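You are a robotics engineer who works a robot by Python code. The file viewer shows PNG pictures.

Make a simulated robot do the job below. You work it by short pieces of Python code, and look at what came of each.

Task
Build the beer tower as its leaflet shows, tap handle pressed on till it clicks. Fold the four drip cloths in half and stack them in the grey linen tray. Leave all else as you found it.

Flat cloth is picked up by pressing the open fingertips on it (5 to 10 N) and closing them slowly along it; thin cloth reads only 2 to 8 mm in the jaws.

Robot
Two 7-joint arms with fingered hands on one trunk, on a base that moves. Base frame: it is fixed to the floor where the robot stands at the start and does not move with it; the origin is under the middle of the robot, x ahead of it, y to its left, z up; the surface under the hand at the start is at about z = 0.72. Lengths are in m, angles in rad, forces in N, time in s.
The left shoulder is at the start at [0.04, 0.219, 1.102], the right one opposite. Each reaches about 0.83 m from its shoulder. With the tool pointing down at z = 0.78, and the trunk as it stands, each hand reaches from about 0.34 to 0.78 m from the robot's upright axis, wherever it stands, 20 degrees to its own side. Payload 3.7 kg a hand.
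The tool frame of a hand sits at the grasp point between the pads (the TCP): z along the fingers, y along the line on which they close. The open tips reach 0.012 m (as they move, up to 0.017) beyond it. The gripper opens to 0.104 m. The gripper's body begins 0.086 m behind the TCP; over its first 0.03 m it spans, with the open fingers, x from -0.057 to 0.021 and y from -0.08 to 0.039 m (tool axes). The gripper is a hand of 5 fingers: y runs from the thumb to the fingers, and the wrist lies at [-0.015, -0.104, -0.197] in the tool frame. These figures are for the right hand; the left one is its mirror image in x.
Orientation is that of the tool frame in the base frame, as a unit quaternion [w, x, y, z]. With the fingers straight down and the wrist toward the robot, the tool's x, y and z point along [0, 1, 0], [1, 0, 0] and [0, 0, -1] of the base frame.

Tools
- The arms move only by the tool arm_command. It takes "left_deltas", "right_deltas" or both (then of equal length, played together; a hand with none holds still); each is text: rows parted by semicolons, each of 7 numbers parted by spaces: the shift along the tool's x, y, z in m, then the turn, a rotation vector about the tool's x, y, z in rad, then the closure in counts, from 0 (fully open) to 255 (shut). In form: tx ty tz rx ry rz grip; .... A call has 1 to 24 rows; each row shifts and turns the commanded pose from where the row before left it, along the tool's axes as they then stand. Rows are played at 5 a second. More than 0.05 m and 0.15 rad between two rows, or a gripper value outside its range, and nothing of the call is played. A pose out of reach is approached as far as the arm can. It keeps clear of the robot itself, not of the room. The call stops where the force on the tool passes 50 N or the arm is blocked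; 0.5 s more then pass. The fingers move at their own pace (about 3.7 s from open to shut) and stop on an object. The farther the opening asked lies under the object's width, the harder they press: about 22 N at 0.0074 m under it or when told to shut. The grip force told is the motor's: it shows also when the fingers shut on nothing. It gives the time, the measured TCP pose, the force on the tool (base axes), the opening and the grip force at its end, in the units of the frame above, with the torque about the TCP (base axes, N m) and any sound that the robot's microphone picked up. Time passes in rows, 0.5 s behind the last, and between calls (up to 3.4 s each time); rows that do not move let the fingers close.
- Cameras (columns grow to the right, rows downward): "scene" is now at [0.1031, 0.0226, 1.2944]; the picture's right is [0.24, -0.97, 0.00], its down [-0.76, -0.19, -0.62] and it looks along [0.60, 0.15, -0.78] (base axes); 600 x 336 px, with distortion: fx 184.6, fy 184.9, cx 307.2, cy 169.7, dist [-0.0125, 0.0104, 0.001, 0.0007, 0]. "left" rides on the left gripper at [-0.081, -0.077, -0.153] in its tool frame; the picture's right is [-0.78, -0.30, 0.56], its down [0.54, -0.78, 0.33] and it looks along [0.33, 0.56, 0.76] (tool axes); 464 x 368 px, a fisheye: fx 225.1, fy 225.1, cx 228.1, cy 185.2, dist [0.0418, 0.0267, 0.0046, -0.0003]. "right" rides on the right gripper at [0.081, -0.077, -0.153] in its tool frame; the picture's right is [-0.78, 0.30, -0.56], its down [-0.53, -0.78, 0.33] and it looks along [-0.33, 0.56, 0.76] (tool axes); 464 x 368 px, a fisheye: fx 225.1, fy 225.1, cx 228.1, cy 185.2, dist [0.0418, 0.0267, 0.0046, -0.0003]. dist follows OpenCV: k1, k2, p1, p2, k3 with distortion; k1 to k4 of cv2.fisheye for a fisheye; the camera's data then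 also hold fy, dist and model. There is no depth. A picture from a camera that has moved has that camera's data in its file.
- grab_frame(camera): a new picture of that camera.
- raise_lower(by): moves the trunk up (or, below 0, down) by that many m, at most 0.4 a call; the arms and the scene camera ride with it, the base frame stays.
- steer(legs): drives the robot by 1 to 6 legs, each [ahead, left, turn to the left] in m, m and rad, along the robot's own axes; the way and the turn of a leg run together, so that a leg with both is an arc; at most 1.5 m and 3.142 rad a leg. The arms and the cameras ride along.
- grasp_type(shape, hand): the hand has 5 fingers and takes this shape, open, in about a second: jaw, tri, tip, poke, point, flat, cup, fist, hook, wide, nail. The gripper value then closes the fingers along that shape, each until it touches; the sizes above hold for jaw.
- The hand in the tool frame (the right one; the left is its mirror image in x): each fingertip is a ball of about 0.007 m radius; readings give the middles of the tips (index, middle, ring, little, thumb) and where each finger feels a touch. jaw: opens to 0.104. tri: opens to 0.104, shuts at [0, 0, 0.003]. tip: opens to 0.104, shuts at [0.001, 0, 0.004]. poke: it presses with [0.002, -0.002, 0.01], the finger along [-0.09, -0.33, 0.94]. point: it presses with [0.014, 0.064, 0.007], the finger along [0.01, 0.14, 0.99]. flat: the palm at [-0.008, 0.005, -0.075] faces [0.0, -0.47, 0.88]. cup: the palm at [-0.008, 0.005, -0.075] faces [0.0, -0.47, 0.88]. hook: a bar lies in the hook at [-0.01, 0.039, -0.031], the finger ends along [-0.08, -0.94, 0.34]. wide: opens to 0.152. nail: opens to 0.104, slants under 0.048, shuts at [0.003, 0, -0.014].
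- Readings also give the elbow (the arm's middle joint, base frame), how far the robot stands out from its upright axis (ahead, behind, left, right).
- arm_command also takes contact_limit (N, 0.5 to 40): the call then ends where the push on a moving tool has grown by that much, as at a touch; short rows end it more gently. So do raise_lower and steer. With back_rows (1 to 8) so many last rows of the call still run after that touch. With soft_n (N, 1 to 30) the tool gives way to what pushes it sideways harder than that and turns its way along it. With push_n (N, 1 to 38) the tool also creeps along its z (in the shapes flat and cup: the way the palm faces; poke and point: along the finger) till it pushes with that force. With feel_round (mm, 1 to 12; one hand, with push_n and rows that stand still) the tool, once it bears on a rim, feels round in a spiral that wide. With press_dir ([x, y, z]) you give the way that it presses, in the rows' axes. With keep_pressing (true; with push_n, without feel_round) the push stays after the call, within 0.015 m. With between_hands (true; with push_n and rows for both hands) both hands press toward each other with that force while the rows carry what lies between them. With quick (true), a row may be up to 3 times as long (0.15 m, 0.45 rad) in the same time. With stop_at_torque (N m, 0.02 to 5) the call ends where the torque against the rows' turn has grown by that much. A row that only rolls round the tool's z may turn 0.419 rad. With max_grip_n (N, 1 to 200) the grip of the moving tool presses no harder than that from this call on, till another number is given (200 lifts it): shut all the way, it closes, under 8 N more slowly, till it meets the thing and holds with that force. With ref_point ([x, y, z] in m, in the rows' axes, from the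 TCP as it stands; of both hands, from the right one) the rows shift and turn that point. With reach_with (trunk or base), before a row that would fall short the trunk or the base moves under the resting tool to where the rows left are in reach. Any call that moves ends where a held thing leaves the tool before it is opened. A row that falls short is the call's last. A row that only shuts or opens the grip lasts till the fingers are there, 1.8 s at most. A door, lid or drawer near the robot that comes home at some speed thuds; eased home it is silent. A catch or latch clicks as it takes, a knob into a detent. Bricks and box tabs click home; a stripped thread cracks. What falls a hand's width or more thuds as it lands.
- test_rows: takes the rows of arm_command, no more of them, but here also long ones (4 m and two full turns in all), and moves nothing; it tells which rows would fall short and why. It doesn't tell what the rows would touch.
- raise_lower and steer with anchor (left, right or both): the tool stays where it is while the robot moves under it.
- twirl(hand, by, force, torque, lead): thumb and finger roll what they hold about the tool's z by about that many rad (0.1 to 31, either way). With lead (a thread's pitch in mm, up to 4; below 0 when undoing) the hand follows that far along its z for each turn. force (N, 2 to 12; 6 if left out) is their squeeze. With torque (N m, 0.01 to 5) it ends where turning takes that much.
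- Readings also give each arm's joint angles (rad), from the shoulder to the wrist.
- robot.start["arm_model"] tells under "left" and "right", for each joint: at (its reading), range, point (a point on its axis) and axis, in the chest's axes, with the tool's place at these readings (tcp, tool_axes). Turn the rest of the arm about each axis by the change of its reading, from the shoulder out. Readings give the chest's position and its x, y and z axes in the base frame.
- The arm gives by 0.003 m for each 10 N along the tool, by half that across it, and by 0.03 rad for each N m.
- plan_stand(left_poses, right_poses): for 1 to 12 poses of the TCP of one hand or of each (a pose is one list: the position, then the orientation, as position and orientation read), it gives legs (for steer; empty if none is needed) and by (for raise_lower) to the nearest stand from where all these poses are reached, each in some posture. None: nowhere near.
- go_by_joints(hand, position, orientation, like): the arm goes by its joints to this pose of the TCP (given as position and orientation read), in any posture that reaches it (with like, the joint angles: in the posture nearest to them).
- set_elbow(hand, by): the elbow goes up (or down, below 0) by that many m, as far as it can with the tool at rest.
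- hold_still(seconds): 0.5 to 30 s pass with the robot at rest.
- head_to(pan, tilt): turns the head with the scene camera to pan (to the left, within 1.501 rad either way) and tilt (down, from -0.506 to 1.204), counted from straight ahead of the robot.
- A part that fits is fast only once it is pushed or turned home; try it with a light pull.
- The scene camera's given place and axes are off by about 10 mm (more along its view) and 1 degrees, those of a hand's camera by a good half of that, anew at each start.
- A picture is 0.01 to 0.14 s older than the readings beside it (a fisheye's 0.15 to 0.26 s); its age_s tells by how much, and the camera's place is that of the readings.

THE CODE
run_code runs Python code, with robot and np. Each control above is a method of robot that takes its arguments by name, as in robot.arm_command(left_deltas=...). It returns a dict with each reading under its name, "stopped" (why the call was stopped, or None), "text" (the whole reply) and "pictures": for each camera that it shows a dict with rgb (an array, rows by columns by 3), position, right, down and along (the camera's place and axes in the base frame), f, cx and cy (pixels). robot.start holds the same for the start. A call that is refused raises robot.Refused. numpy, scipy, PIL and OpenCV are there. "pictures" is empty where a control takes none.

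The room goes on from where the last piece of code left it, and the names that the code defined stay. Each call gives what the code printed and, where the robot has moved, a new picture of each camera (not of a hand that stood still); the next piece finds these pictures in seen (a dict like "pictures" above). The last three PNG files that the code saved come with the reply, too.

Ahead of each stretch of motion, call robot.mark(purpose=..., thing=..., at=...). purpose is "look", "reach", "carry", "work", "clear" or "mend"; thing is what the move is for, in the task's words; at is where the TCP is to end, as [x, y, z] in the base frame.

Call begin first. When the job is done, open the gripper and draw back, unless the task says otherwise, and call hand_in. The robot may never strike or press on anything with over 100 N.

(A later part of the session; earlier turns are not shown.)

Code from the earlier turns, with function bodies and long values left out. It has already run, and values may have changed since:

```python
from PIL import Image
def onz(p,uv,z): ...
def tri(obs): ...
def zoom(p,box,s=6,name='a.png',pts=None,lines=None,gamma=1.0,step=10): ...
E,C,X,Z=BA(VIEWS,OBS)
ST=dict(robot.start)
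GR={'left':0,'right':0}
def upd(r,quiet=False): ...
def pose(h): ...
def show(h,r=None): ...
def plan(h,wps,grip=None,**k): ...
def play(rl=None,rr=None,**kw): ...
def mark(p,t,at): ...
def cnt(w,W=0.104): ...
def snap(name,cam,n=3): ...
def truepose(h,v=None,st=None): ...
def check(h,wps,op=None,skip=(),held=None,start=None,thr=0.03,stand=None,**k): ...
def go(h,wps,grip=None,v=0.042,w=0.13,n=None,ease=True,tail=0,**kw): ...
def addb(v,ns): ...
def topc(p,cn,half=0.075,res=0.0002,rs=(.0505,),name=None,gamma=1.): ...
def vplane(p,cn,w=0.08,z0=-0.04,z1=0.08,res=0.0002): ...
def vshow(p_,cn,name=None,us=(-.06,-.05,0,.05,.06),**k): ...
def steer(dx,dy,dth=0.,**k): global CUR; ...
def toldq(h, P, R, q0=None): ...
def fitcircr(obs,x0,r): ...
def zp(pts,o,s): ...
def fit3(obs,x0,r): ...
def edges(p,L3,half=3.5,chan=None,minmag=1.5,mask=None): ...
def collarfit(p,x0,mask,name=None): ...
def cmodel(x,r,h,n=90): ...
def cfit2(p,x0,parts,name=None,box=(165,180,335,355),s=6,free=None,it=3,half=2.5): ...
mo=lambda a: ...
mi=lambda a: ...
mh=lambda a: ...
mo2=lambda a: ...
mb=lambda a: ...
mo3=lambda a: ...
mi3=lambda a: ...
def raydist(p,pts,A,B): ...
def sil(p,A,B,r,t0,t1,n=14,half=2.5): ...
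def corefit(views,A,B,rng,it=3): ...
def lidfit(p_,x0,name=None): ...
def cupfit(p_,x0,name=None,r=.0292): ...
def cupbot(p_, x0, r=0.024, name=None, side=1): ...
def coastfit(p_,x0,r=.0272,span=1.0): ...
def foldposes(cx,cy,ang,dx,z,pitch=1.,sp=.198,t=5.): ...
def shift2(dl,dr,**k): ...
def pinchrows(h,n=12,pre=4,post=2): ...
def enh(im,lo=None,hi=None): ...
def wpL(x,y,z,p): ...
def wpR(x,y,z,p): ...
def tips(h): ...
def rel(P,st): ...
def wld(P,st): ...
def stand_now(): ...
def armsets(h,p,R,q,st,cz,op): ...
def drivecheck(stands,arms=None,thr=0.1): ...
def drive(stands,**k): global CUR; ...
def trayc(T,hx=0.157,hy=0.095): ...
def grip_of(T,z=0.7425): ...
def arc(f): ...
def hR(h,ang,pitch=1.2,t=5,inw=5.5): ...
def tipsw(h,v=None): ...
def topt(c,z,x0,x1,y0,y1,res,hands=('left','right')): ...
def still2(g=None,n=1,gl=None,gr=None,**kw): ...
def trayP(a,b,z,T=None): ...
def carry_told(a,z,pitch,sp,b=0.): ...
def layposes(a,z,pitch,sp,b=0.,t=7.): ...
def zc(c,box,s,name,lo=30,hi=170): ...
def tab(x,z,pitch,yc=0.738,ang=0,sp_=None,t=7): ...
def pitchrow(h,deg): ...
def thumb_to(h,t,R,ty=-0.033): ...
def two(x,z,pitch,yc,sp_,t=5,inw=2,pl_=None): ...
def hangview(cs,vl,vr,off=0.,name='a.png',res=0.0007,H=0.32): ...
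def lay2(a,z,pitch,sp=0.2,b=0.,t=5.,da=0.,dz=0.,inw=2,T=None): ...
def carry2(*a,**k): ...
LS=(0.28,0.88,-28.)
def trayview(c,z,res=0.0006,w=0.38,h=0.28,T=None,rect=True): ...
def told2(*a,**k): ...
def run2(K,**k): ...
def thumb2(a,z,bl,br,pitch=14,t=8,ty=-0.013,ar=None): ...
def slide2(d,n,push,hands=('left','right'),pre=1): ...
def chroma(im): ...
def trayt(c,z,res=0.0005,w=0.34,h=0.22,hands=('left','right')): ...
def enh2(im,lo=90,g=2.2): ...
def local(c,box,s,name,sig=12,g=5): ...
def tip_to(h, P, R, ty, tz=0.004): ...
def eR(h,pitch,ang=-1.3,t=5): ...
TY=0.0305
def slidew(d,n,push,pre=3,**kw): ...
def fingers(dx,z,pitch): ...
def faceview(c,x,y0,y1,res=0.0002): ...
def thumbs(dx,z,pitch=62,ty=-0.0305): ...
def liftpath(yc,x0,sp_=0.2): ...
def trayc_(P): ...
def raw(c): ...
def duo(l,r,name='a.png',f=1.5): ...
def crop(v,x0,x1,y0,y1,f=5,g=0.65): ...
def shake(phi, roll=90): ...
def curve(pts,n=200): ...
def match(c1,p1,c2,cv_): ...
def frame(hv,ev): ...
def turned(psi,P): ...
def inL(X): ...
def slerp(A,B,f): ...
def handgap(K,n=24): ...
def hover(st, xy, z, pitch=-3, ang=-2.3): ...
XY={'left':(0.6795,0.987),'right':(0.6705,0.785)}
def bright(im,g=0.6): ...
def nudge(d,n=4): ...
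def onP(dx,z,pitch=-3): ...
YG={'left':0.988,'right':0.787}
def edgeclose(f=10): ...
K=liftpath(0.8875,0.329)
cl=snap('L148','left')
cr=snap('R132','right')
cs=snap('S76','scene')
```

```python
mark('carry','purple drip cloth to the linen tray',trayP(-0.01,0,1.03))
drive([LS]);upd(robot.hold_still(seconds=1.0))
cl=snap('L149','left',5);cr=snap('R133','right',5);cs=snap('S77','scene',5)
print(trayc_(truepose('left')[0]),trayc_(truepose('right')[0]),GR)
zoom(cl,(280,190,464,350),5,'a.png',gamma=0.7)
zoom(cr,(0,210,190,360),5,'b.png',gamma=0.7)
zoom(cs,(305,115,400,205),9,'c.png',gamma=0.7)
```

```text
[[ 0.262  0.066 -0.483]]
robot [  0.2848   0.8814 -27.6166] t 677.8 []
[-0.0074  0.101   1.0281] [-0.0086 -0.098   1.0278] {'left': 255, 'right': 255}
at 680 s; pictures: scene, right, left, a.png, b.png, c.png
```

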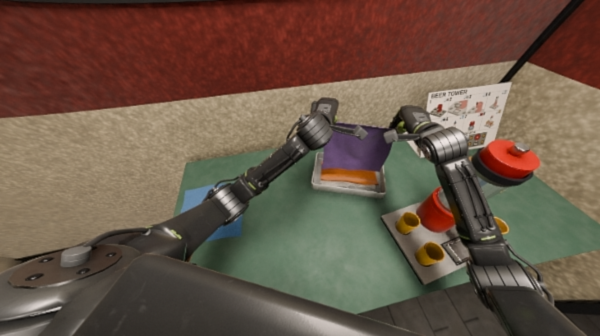

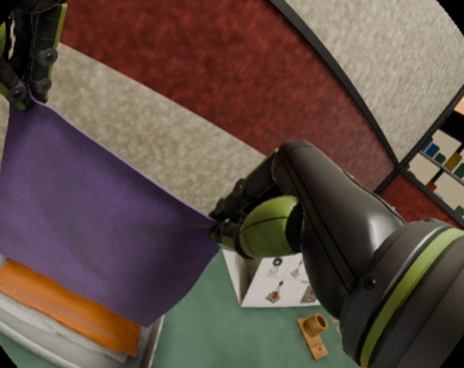

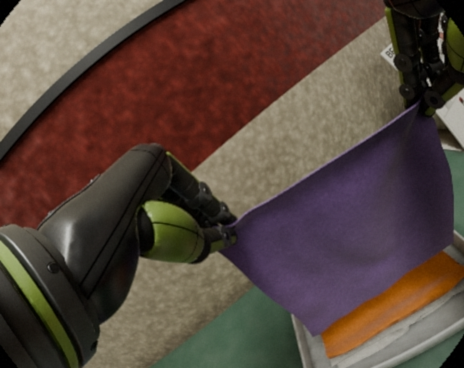

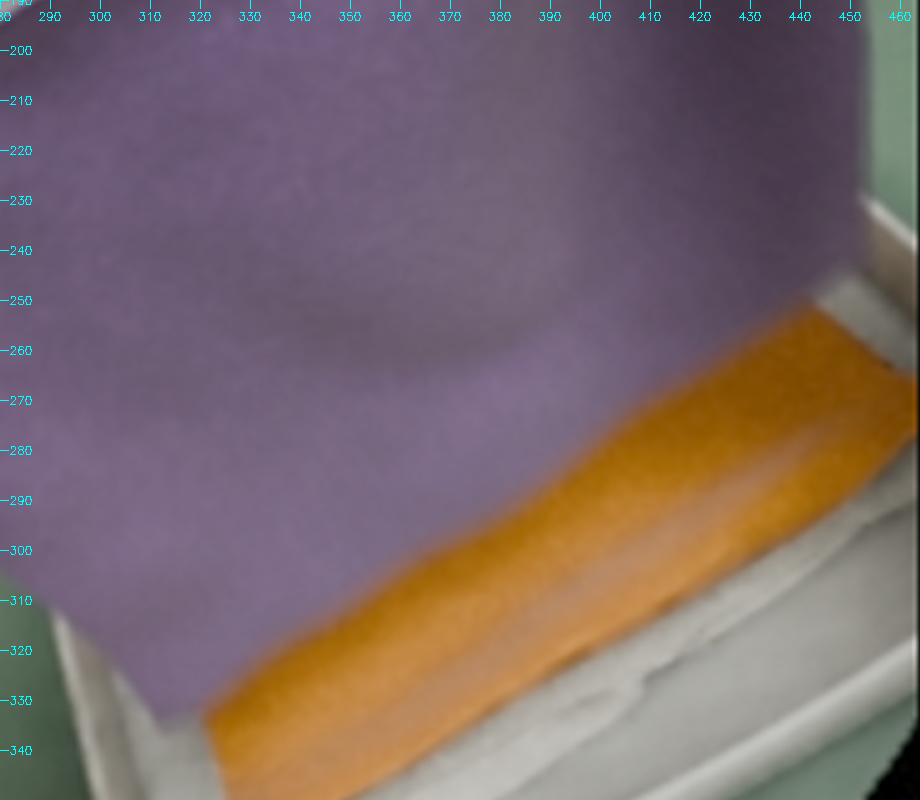

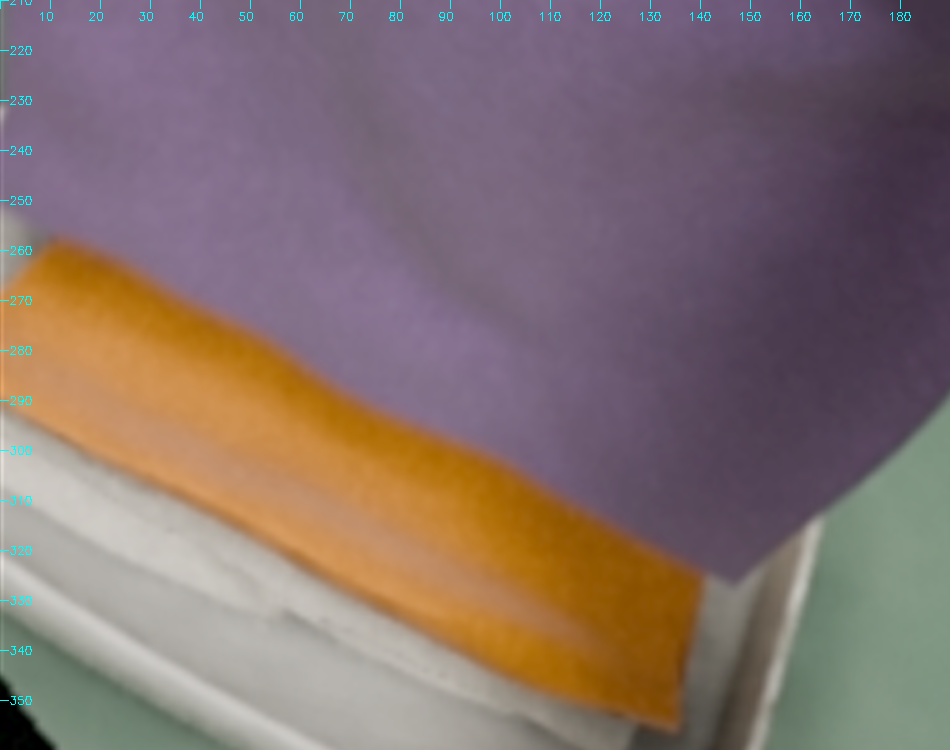

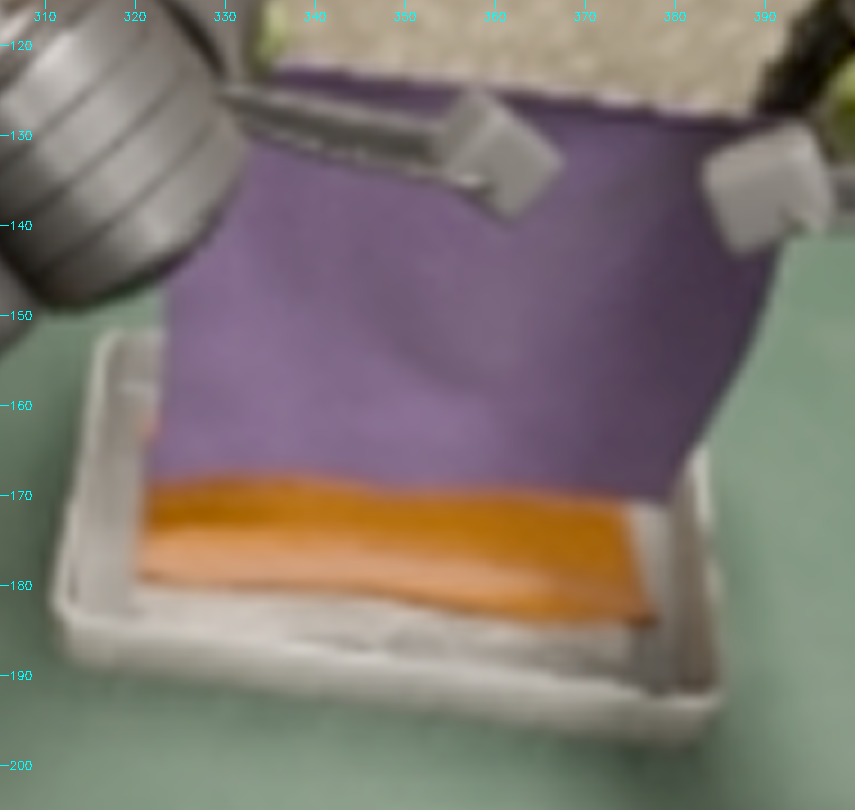

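```python
X,e=tri([(cl,(312,336)),(cs,(320,169))]);print('LB',trayc_(X),e)
X,e=tri([(cl,(312,336)),(cs,(320,169)),(cr,(-2,254))]);print('LB',trayc_(X),e)
X,e=tri([(cr,(147,327.5)),(cs,(379,171)),(cl,(453,241))]);print('RB',trayc_(X),e)
cl=snap('L149','left',4);cr=snap('R133','right',4);cs=snap('S77','scene',4)
Image.fromarray(np.vstack([np.hstack([trayview(cl,0.742),trayview(cr,0.742)]),np.hstack([trayview(cs,0.742),trayview(C['S74'],0.742)])])).save('c.png')
```

```text
LB [-0.011   0.1251  0.7725] [0.0013, 0.0013]
LB [-0.0098  0.1252  0.7704] [0.0016, 0.0012, 0.0005]
RB [-0.0016 -0.1244  0.7903] [0.0009, 0.0004, 0.001]
at 680 s; pictures: c.png
```

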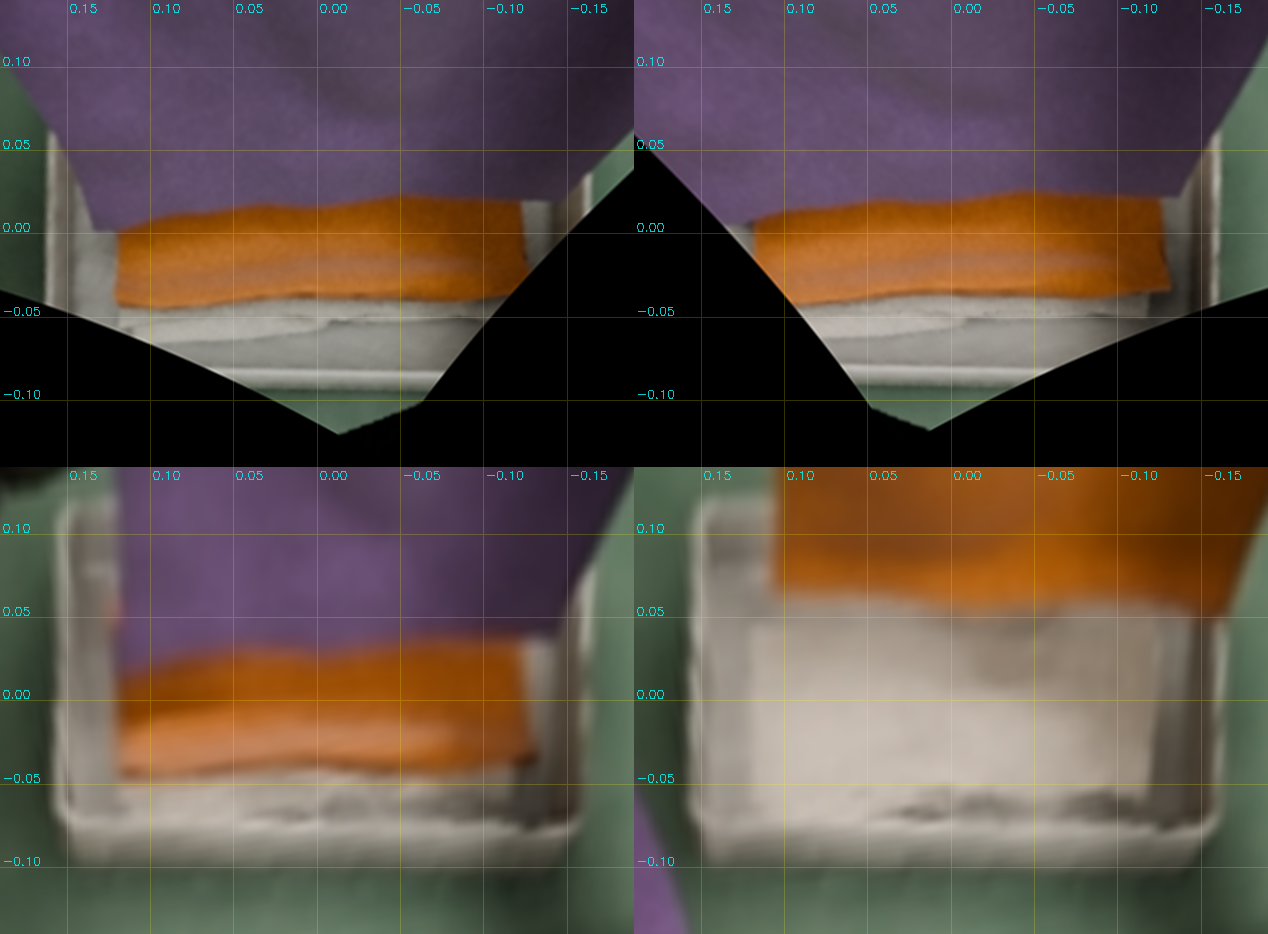

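```python
sp=0.199
K=[told2(-0.034,1.012,27,sp=sp,dz=-0.002,da=-0.009),told2(-0.036,0.99,23,sp=sp,dz=-0.002,da=-0.01),told2(-0.014,0.964,18,sp=sp,dz=-0.001,da=-0.007),told2(0.023,0.926,12,sp=sp,dz=0,da=-0.004),told2(0.068,0.876,6,sp=sp,dz=0.001)]
for h in YG: check(h,[k[h] for k in K],thr=0.06)
mark('work','purple drip cloth: lay lower half on the stack',trayP(0.068,0,0.876))
r=run2(K,v=0.014,w=0.08)
cl=snap('L150','left');cr=snap('R134','right');cs=snap('S78','scene')
print(trayc_(truepose('left')[0]),trayc_(truepose('right')[0]),GR)
duo('L150','R134')
Image.fromarray(np.hstack([trayview(cl,0.75),trayview(cr,0.75)])).save('c.png')
```

```text
left n 11 ik err 0.0 q [ 0.94  0.13 -0.82  1.09  0.26 -1.1   0.78] elbow [0.665 0.955 1.027] {}
right n 12 ik err 0.0 q [ 0.95  0.25 -0.71  1.01  0.55 -0.97  0.35] elbow [0.416 0.485 1.034] {'arm-tube': (0.052, 11), 'arm-collar': (0.045, 11), 'arm-lid': (0.054, 10)}
left p [0.9062 0.6166 0.8786] F [0.1, -0.7, 1.2] T [0.05, 0.13, -0.05] open 0.0 gf 10.0 elbow [0.6509, 0.9478, 1.0159] q [0.888, 0.079, -0.695, 1.098, 0.182, -1.127, 0.702] t 685.2
right p [0.8345 0.4384 0.8778] F [0.3, 0.8, -0.4] T [0.0, -0.04, -0.02] open 0.0 gf 9.7 elbow [0.416, 0.4988, 1.0259] q [0.909, 0.213, -0.586, 1.023, 0.478, -1.005, 0.284] t 685.2
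    left joints allow a turn about the tool's z of: [1.222, -1.047]
    right joints allow a turn about the tool's z of: [1.222, -0.873]
[0.068  0.0992 0.8761] [ 0.0684 -0.0995  0.8775] {'left': 255, 'right': 255}
at 685 s; pictures: scene, right, left, a.png, c.png
```

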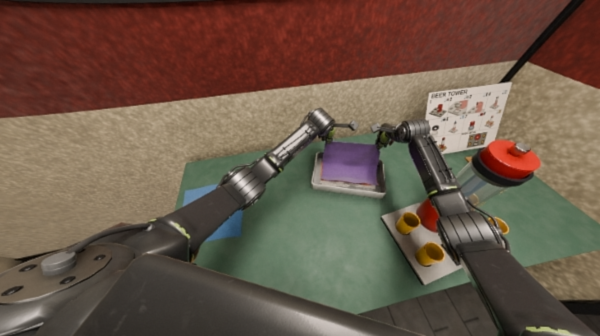

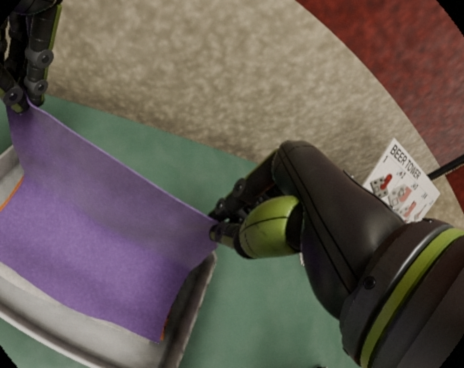

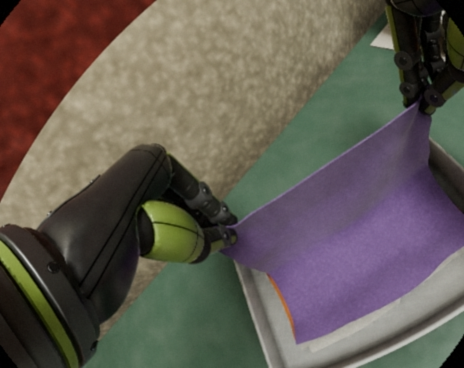

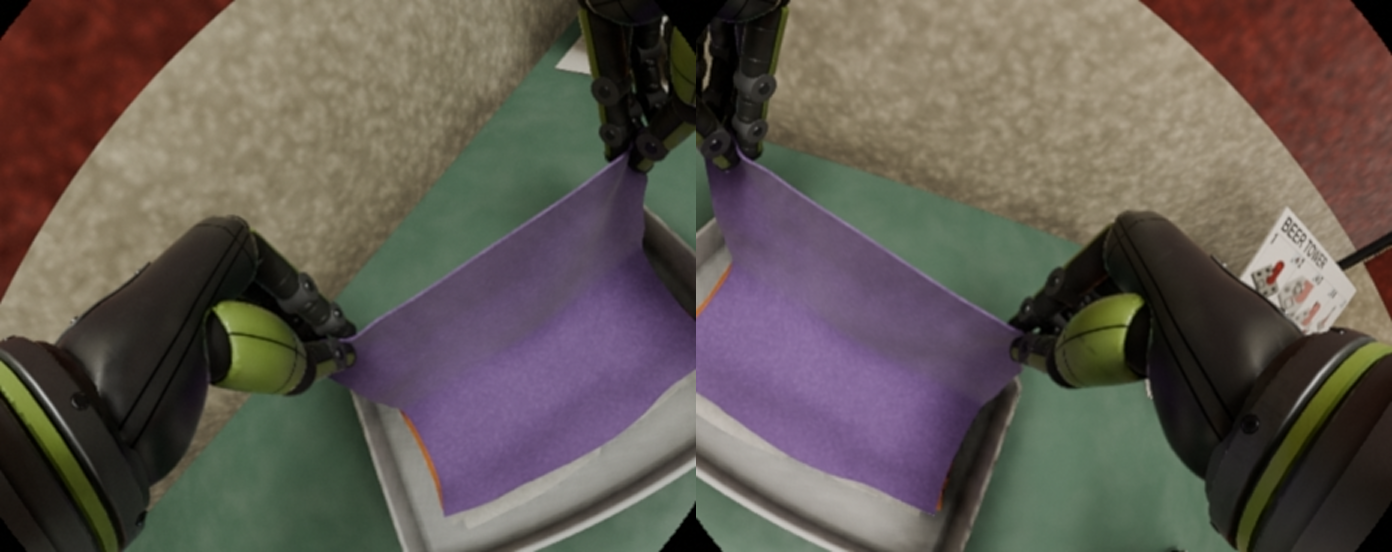

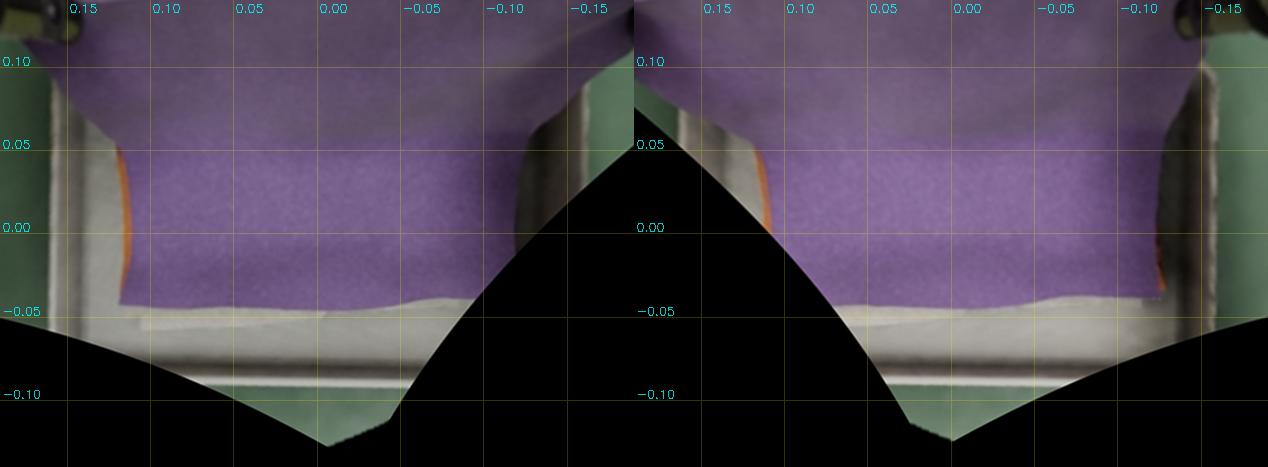

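```python
K=[told2(0.056,0.852,7,sp=sp,b=-0.001,dz=0.002),told2(0.026,0.825,11,sp=sp,b=-0.002,dz=0.002,da=0.001),told2(0.002,0.80,16,sp=sp,b=-0.003,dz=0.003,da=0.003),told2(-0.014,0.779,21,sp=sp,b=-0.003,dz=0.003,da=0.004)]
for h in YG: check(h,[k[h] for k in K],thr=0.06)
mark('work','purple drip cloth: fold upper half over',trayP(-0.012,0,0.779))
r=run2(K,v=0.013,w=0.08)
cl=snap('L151','left');cr=snap('R135','right');cs=snap('S79','scene')
print(trayc_(truepose('left')[0]),trayc_(truepose('right')[0]),GR)
duo('L151','R135')
Image.fromarray(np.hstack([trayview(cl,0.755),trayview(cr,0.755)])).save('c.png')
```

```text
left n 7 ik err 0.0 q [ 0.54  0.23 -0.93  1.39 -0.31 -0.92  1.18] elbow [0.599 1.023 0.943] {'hand-table': (0.045, 7)}
right n 7 ik err 0.0 q [ 0.45  0.36 -0.6   1.38  0.14 -0.62  0.55] elbow [0.3   0.509 0.94 ] {'hand-table': (0.048, 7), 'arm-tube': (0.059, 0), 'arm-collar': (0.052, 0)}
left p [0.8282 0.6444 0.782 ] F [0.1, -0.6, 1.1] T [0.03, 0.17, -0.09] open 0.0 gf 9.9 elbow [0.576, 1.0182, 0.9299] q [0.473, 0.168, -0.803, 1.388, -0.351, -0.888, 1.068] t 688.2
right p [0.7598 0.4653 0.7814] F [0.1, 1.2, -0.3] T [-0.03, -0.05, -0.05] open 0.0 gf 10.3 elbow [0.2982, 0.5219, 0.9351] q [0.428, 0.325, -0.534, 1.375, 0.168, -0.625, 0.456] t 688.2
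    left joints allow a turn about the tool's z of: [1.047, -0.873]
    right joints allow a turn about the tool's z of: [0.873, -0.524]
[-0.0132  0.097   0.7789] [-0.0108 -0.1031  0.7813] {'left': 255, 'right': 255}
at 688 s; pictures: scene, right, left, a.png, c.png
```

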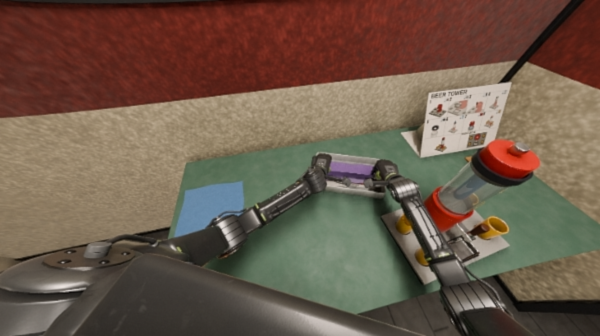

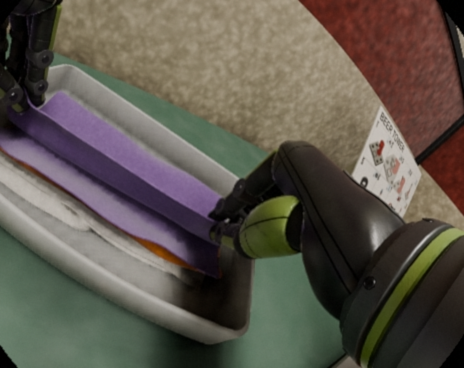

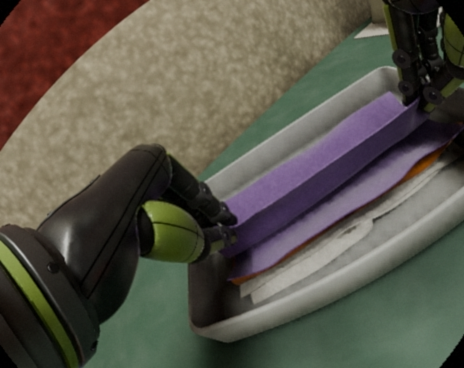

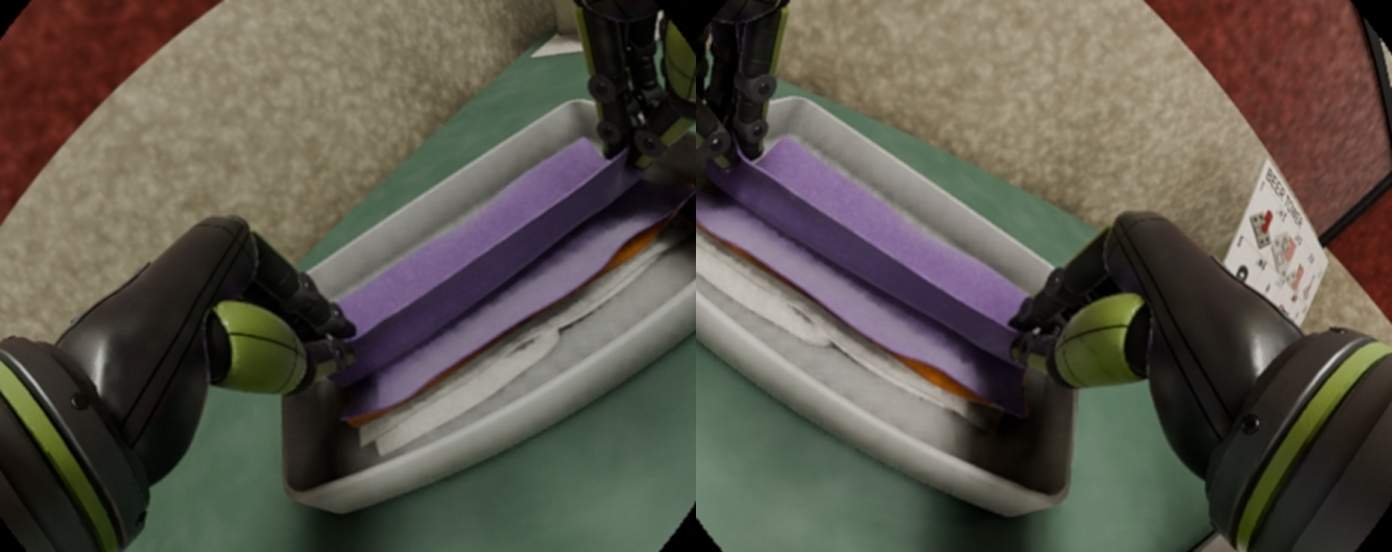

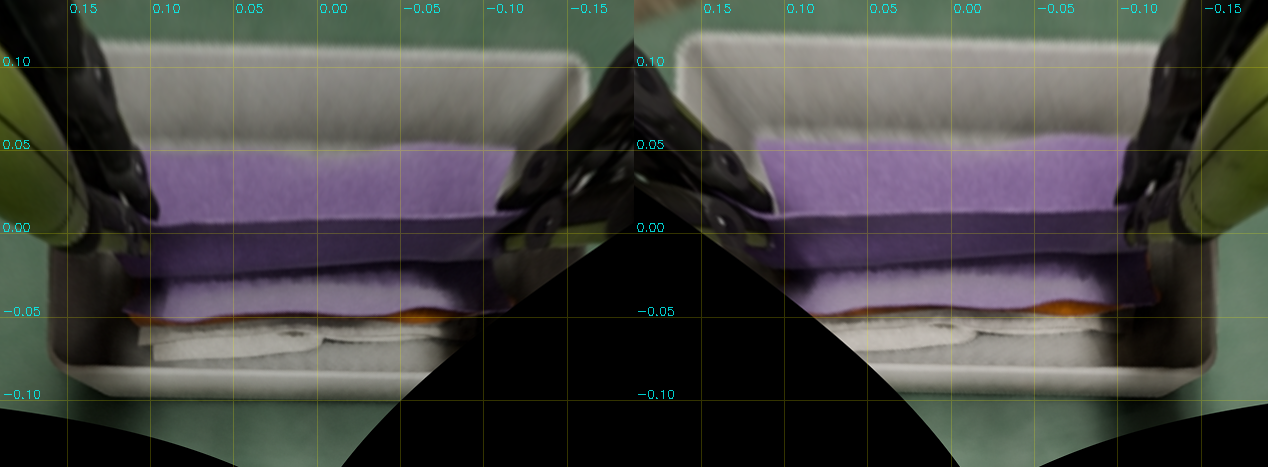

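```python
mark('clear','purple drip cloth',trayP(-0.024,-0.115,0.805))
r=play(None,['0 0 0 0 0 0 %d'%cnt(0.028)]*2);
r=go('right',[told2(-0.02,0.788,21,sp=sp+0.014,b=-0.003,dz=0.003,da=0.003)['right'],told2(-0.028,0.806,21,sp=sp+0.028,b=-0.003,dz=0.003,da=0.003)['right']],v=0.009)
cl=snap('L152','left');cr=snap('R136','right')
duo('L152','R136')
```

```text
right p [0.7418 0.4573 0.8091] F [-0.3, 0.3, -0.3] T [-0.06, -0.06, -0.08] open 0.0283 gf 0.1 elbow [0.279, 0.505, 0.9392] q [0.405, 0.401, -0.531, 1.515, 0.194, -0.703, 0.492] t 691.3
    right joints allow a turn about the tool's z of: [1.047, -0.524]
at 691 s; pictures: scene, right, a.png
```

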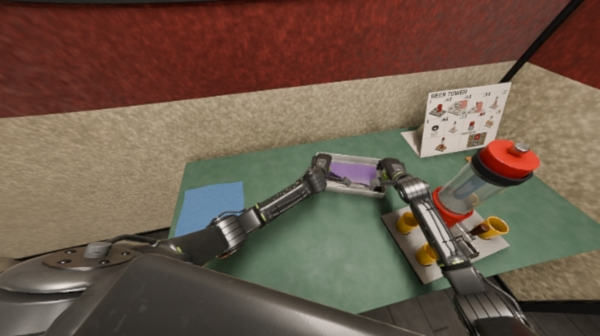

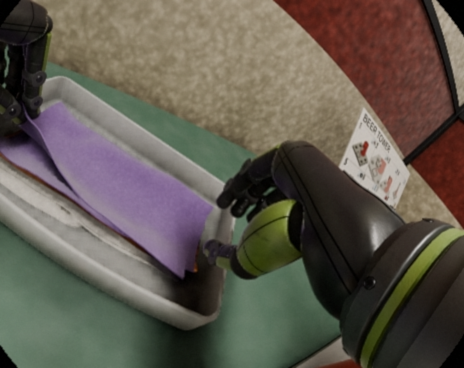

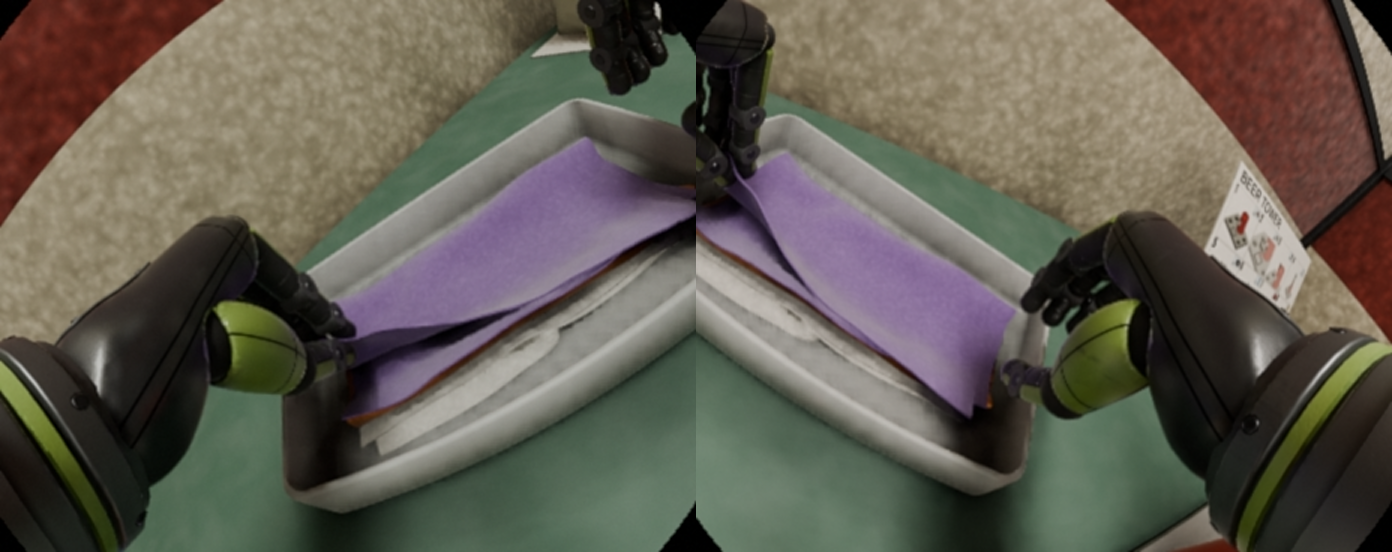

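```python
mark('clear','purple drip cloth',trayP(-0.028,0.108,0.806))
r=play(['0 0 0 0 0 0 %d'%cnt(0.028)]*2,None);
r=go('left',[told2(-0.02,0.788,21,sp=sp+0.012,b=-0.003)['left'],told2(-0.028,0.808,21,sp=sp+0.024,b=-0.003)['left']],v=0.009)
cl=snap('L153','left');cr=snap('R137','right')
duo('L153','R137')
Image.fromarray(np.hstack([trayview(cl,0.748),trayview(cr,0.748)])).save('c.png')
```

```text
left p [0.8185 0.6613 0.8099] F [0.7, 0.7, 1.2] T [0.02, 0.18, -0.12] open 0.0288 gf 0.0 elbow [0.5811, 1.0381, 0.9311] q [0.461, 0.23, -0.803, 1.552, -0.279, -1.0, 1.021] t 694.0
    left joints allow a turn about the tool's z of: [1.047, -0.873]
at 694 s; pictures: scene, left, a.png, c.png
```

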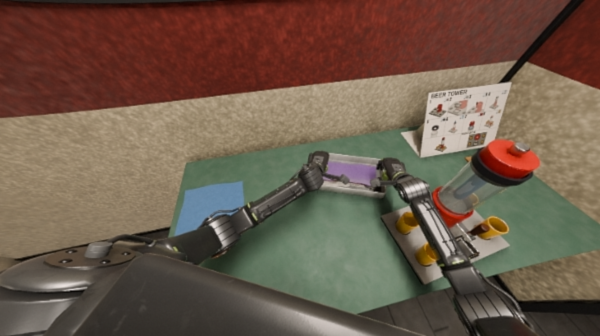

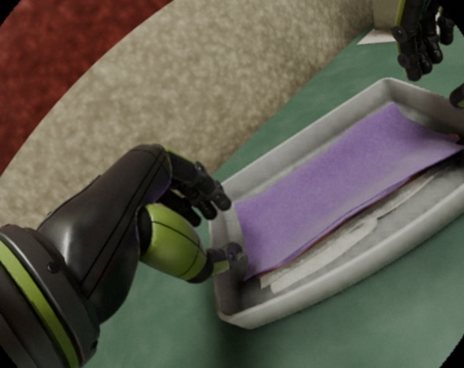

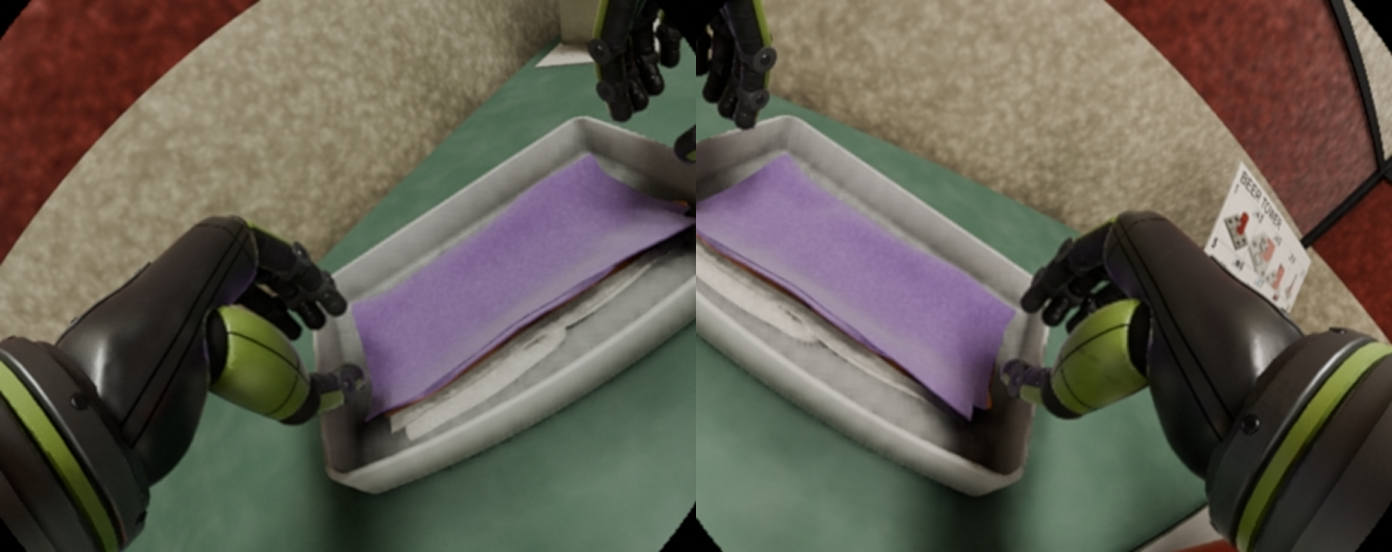

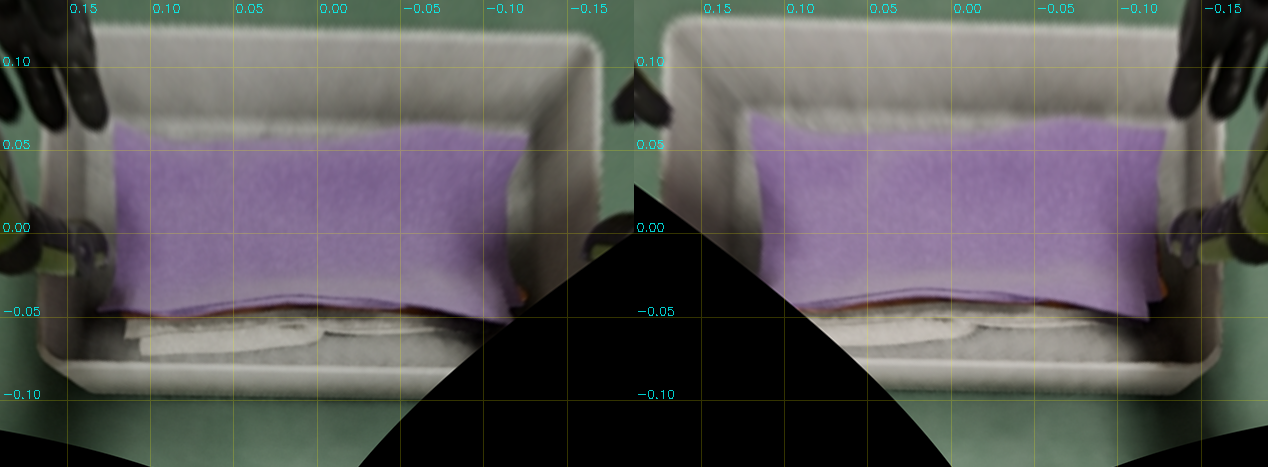

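```python
BS=(0.01,1.15,0.)
XY={'left':(0.686,1.257),'right':(0.679,1.055)}
H=hover(BS,XY,0.825,ang=-2)
A={h:check(h,[H[h]],thr=0.07) for h in H}
VIA=(0.07,0.95,-12)
drivecheck([VIA,BS],A)
leg=np.array([0.39,1.262]);SS=np.array([stand_now(),VIA,BS])
print(min(np.linalg.norm((SS[i]*(1-f)+SS[i+1]*f)[:2]-leg) for i in(0,1) for f in np.linspace(0,1,20)))
# base outline on the floor, from the picture taken over the table's edge
c=C['L142'];c2=C['R126']
X,e=tri([(c,(319,322)),(c2,(142,324))]);print(X,e)
for z in(0.1,0.2,0.3): print(z,[np.linalg.norm(onz(c,u,z)[:2]-[0.0122,0.8805]).round(3) for u in[(310,315),(345,258),(405,236)]])
```

```text
left n 6 ik err 0.0 q [ 0.9   0.25 -0.81  1.07  0.52 -1.08  0.53] elbow [0.673 0.993 1.021] {'hand-table': (0.068, 0)}
right n 6 ik err 0.0 q [ 0.83  0.14 -0.66  1.09  0.33 -1.17  0.57] elbow [0.417 0.524 1.003] {'hand-table': (0.07, 0)}
{'left-hand-table': (0.096, np.float64(0.0)), 'right-hand-table': (0.095, np.float64(2.0))}
0.39458147398501653
[0.2699 0.8858 1.0818] [0.0, 0.0]
0.1 [np.float64(0.27), np.float64(0.255), np.float64(0.263)]
0.2 [np.float64(0.257), np.float64(0.252), np.float64(0.249)]
0.3 [np.float64(0.246), np.float64(0.249), np.float64(0.238)]
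at 694 s; pictures: none, as the robot has not moved
```

```python
mark('reach','blue drip cloth',(0.652,1.156,0.825))
r=run2([H],gl=cnt(0.046),gr=cnt(0.046),v=0.02,w=0.1)
drive([(0.09,0.97,-13),BS]);upd(robot.hold_still(seconds=0.6))
cl=snap('L154','left');cr=snap('R138','right');cs=snap('S80','scene')
print(truepose('left')[0],truepose('right')[0],ST['chest position'])
duo('L154','R138')
Image.fromarray(bright(np.hstack([topt(c,0.7215,0.58,0.95,0.98,1.34,0.0006) for c in (cl,cr)]),0.7)).save('b.png')
Image.fromarray(bright(np.vstack([np.hstack([topt(c,0.7215,0.63,0.70,1.19,1.31,0.0002,()) for c in (cl,cr)]),np.hstack([topt(c,0.7215,0.63,0.70,1.00,1.12,0.0002,()) for c in (cl,cr)])]))).save('c.png')
```

```text
left p [0.9059 0.674  0.8336] F [0.3, -0.1, 1.1] T [0.09, 0.08, -0.02] open 0.0447 gf 0.0 elbow [0.664, 0.9899, 1.0121] q [0.862, 0.218, -0.724, 1.094, 0.454, -1.117, 0.499] t 696.6
right p [0.808  0.5039 0.8304] F [-0.5, 0.0, -0.1] T [0.0, -0.07, -0.02] open 0.0455 gf 0.1 elbow [0.4161, 0.538, 0.996] q [0.801, 0.105, -0.576, 1.1, 0.272, -1.192, 0.518] t 696.6
    left joints allow a turn about the tool's z of: [1.047, -1.047]
    right joints allow a turn about the tool's z of: [1.047, -1.047]
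[[-0.214  0.016  0.255]
 [-0.1    0.17   0.227]]
robot [0.0069 1.1517 0.1146] t 700.0 []
[0.6558 1.2613 0.8316] [0.6485 1.0584 0.8306] [0.0119, 1.1498, 1.2036]
at 701 s; pictures: scene, right, left, a.png, b.png, c.png
```

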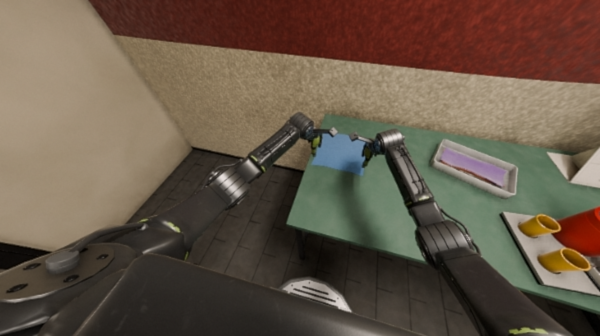

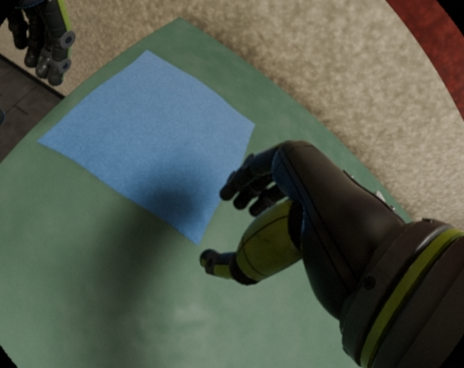

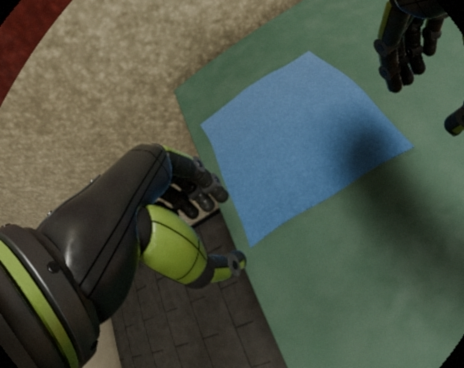

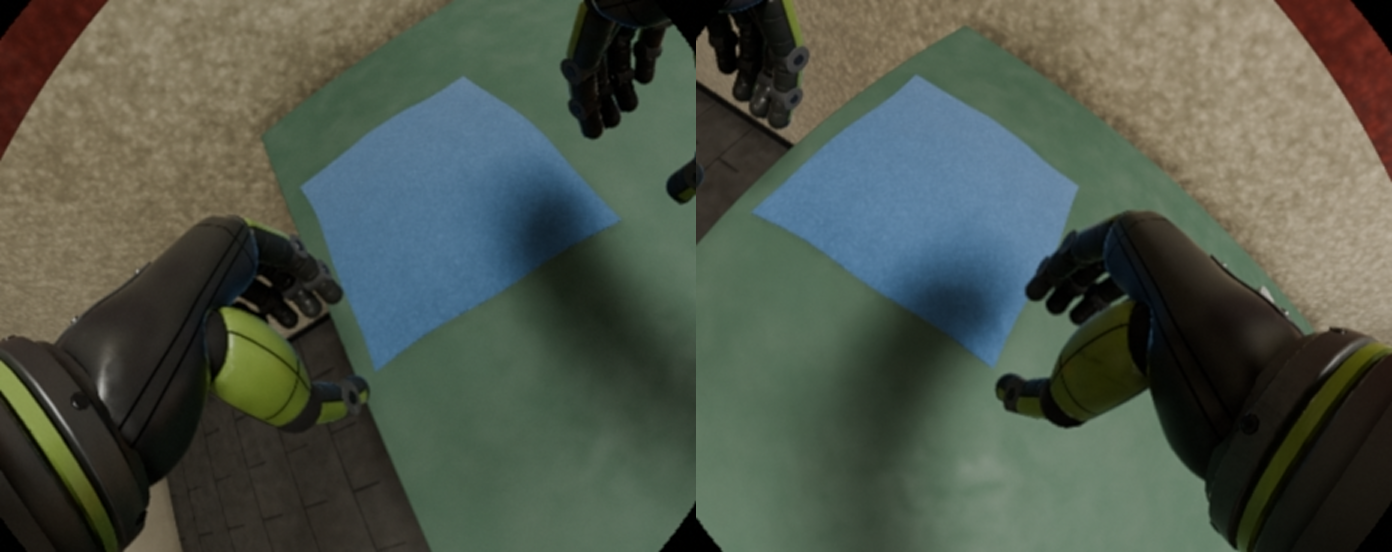

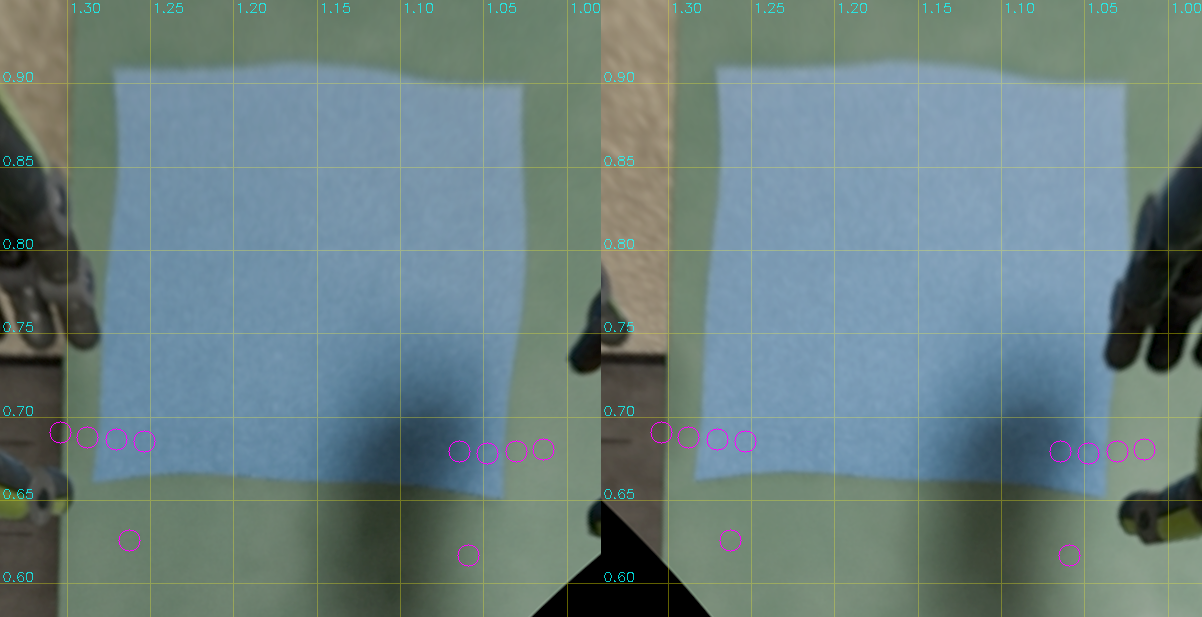

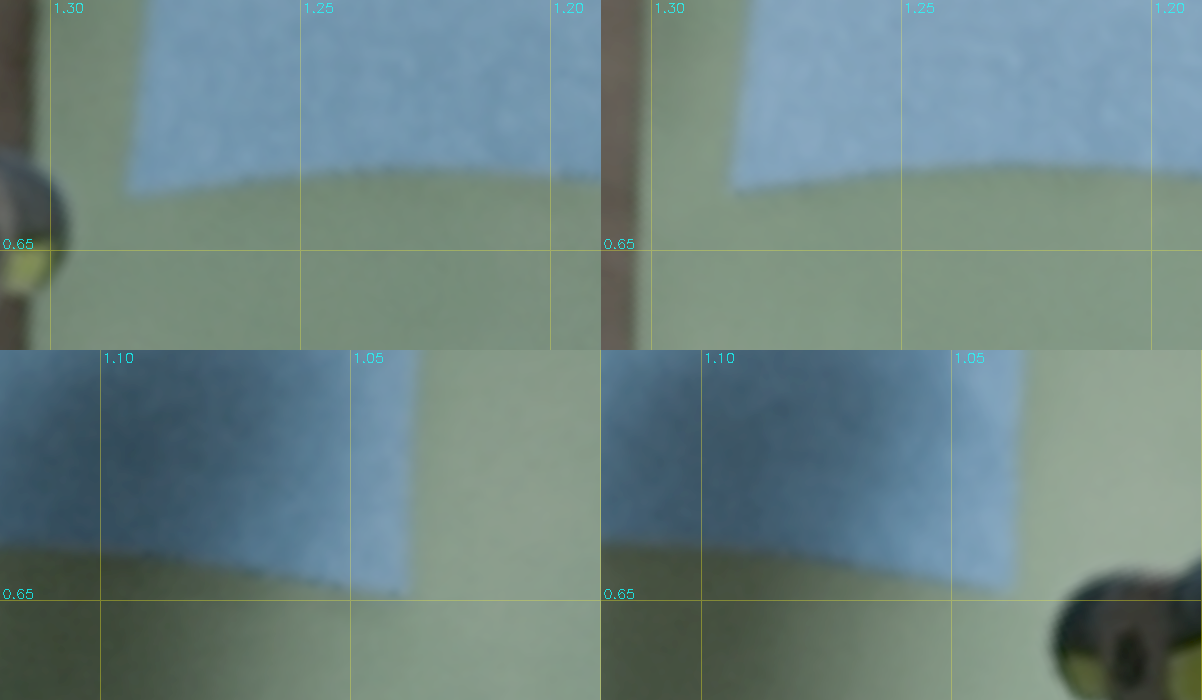

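```python
XY={'left':(0.696,1.262),'right':(0.688,1.061)};ZZ={'left':0.7282,'right':0.7305}
G={h:tip_to(h,(*XY[h],ZZ[h]),eR(h,-3,-2),TY) for h in XY}
mark('reach','blue drip cloth',(0.661,1.161,0.735))
r=run2([G],v=0.018)
r=still2(n=4,push_n=4)
mark('work','blue drip cloth: draw its hem over the table edge',(0.32,1.161,0.735))
r=slidew({'left':(-0.11,0,0),'right':(-0.109,0,0)},9,4.0,pre=1)
cl=snap('L155','left');cr=snap('R139','right')
duo('L155','R139')
print([tipsw(h).round(4) for h in XY])
Image.fromarray(bright(np.hstack([topt(c,0.7215,0.50,0.87,0.98,1.34,0.0006) for c in (cl,cr)]),0.7)).save('b.png')
```

```text
left p [0.6674 1.2605 0.7354] F [0.4, 0.0, 1.0] T [0.03, 0.12, -0.03] open 0.0447 gf 0.1 elbow [0.2989, 1.384, 1.0101] q [0.866, 0.089, -0.728, 0.651, 0.463, -0.775, 0.372] t 702.6
right p [0.6583 1.0626 0.736 ] F [0.1, -0.1, 0.6] T [0.03, -0.02, 0.0] open 0.0455 gf 0.0 elbow [0.289, 0.9371, 0.997] q [0.81, 0.012, -0.586, 0.703, 0.243, -0.85, 0.478] t 702.6
    left joints allow a turn about the tool's z of: [0.349, -0.698]
    right joints allow a turn about the tool's z of: [0.524, -0.524]
left p [0.6673 1.2603 0.7338] F [1.0, 0.7, 3.2] T [0.07, 0.05, -0.01] open 0.045 gf 0.2 elbow [0.299, 1.3821, 1.0101] q [0.866, 0.086, -0.728, 0.641, 0.459, -0.764, 0.372] t 703.6
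right p [0.659  1.0628 0.7349] F [0.5, 0.2, 3.4] T [0.02, -0.12, 0.02] open 0.046 gf 0.0 elbow [0.2887, 0.9382, 0.9978] q [0.812, 0.01, -0.588, 0.693, 0.241, -0.838, 0.476] t 703.6
    left_mean force: [0.73, 0.22, 1.89]
    right_mean force: [0.41, 0.14, 2.23]
    left joints allow a turn about the tool's z of: [0.349, -0.524]
    right joints allow a turn about the tool's z of: [0.524, -0.524]
left p [0.5561 1.2607 0.7338] F [1.5, -1.1, 3.0] T [0.1, 0.0, -0.02] open 0.046 gf 0.3 elbow [0.211, 1.454, 0.9451] q [0.513, 0.314, -0.724, 1.372, 0.29, -1.033, 0.625] t 706.1
right p [0.5503 1.0628 0.7353] F [1.5, 0.6, 3.2] T [-0.01, -0.12, 0.02] open 0.0462 gf 0.2 elbow [0.1969, 0.887, 0.927] q [0.442, 0.175, -0.599, 1.384, 0.115, -1.114, 0.632] t 706.1
    left joints allow a turn about the tool's z of: [1.571, -1.745]
    right joints allow a turn about the tool's z of: [1.571, -1.571]
[array([[0.5857, 1.2584, 0.7275],
       [0.5867, 1.275 , 0.7254],
       [0.5877, 1.2921, 0.7266],
       [0.5907, 1.3084, 0.7396],
       [0.5252, 1.2672, 0.7306]]), array([[0.5806, 1.0667, 0.7306],
       [0.5798, 1.0501, 0.7284],
       [0.5804, 1.0324, 0.7314],
       [0.5814, 1.016 , 0.7434],
       [0.5182, 1.061 , 0.7331]])]
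at 706 s; pictures: scene, right, left, a.png, b.png
```

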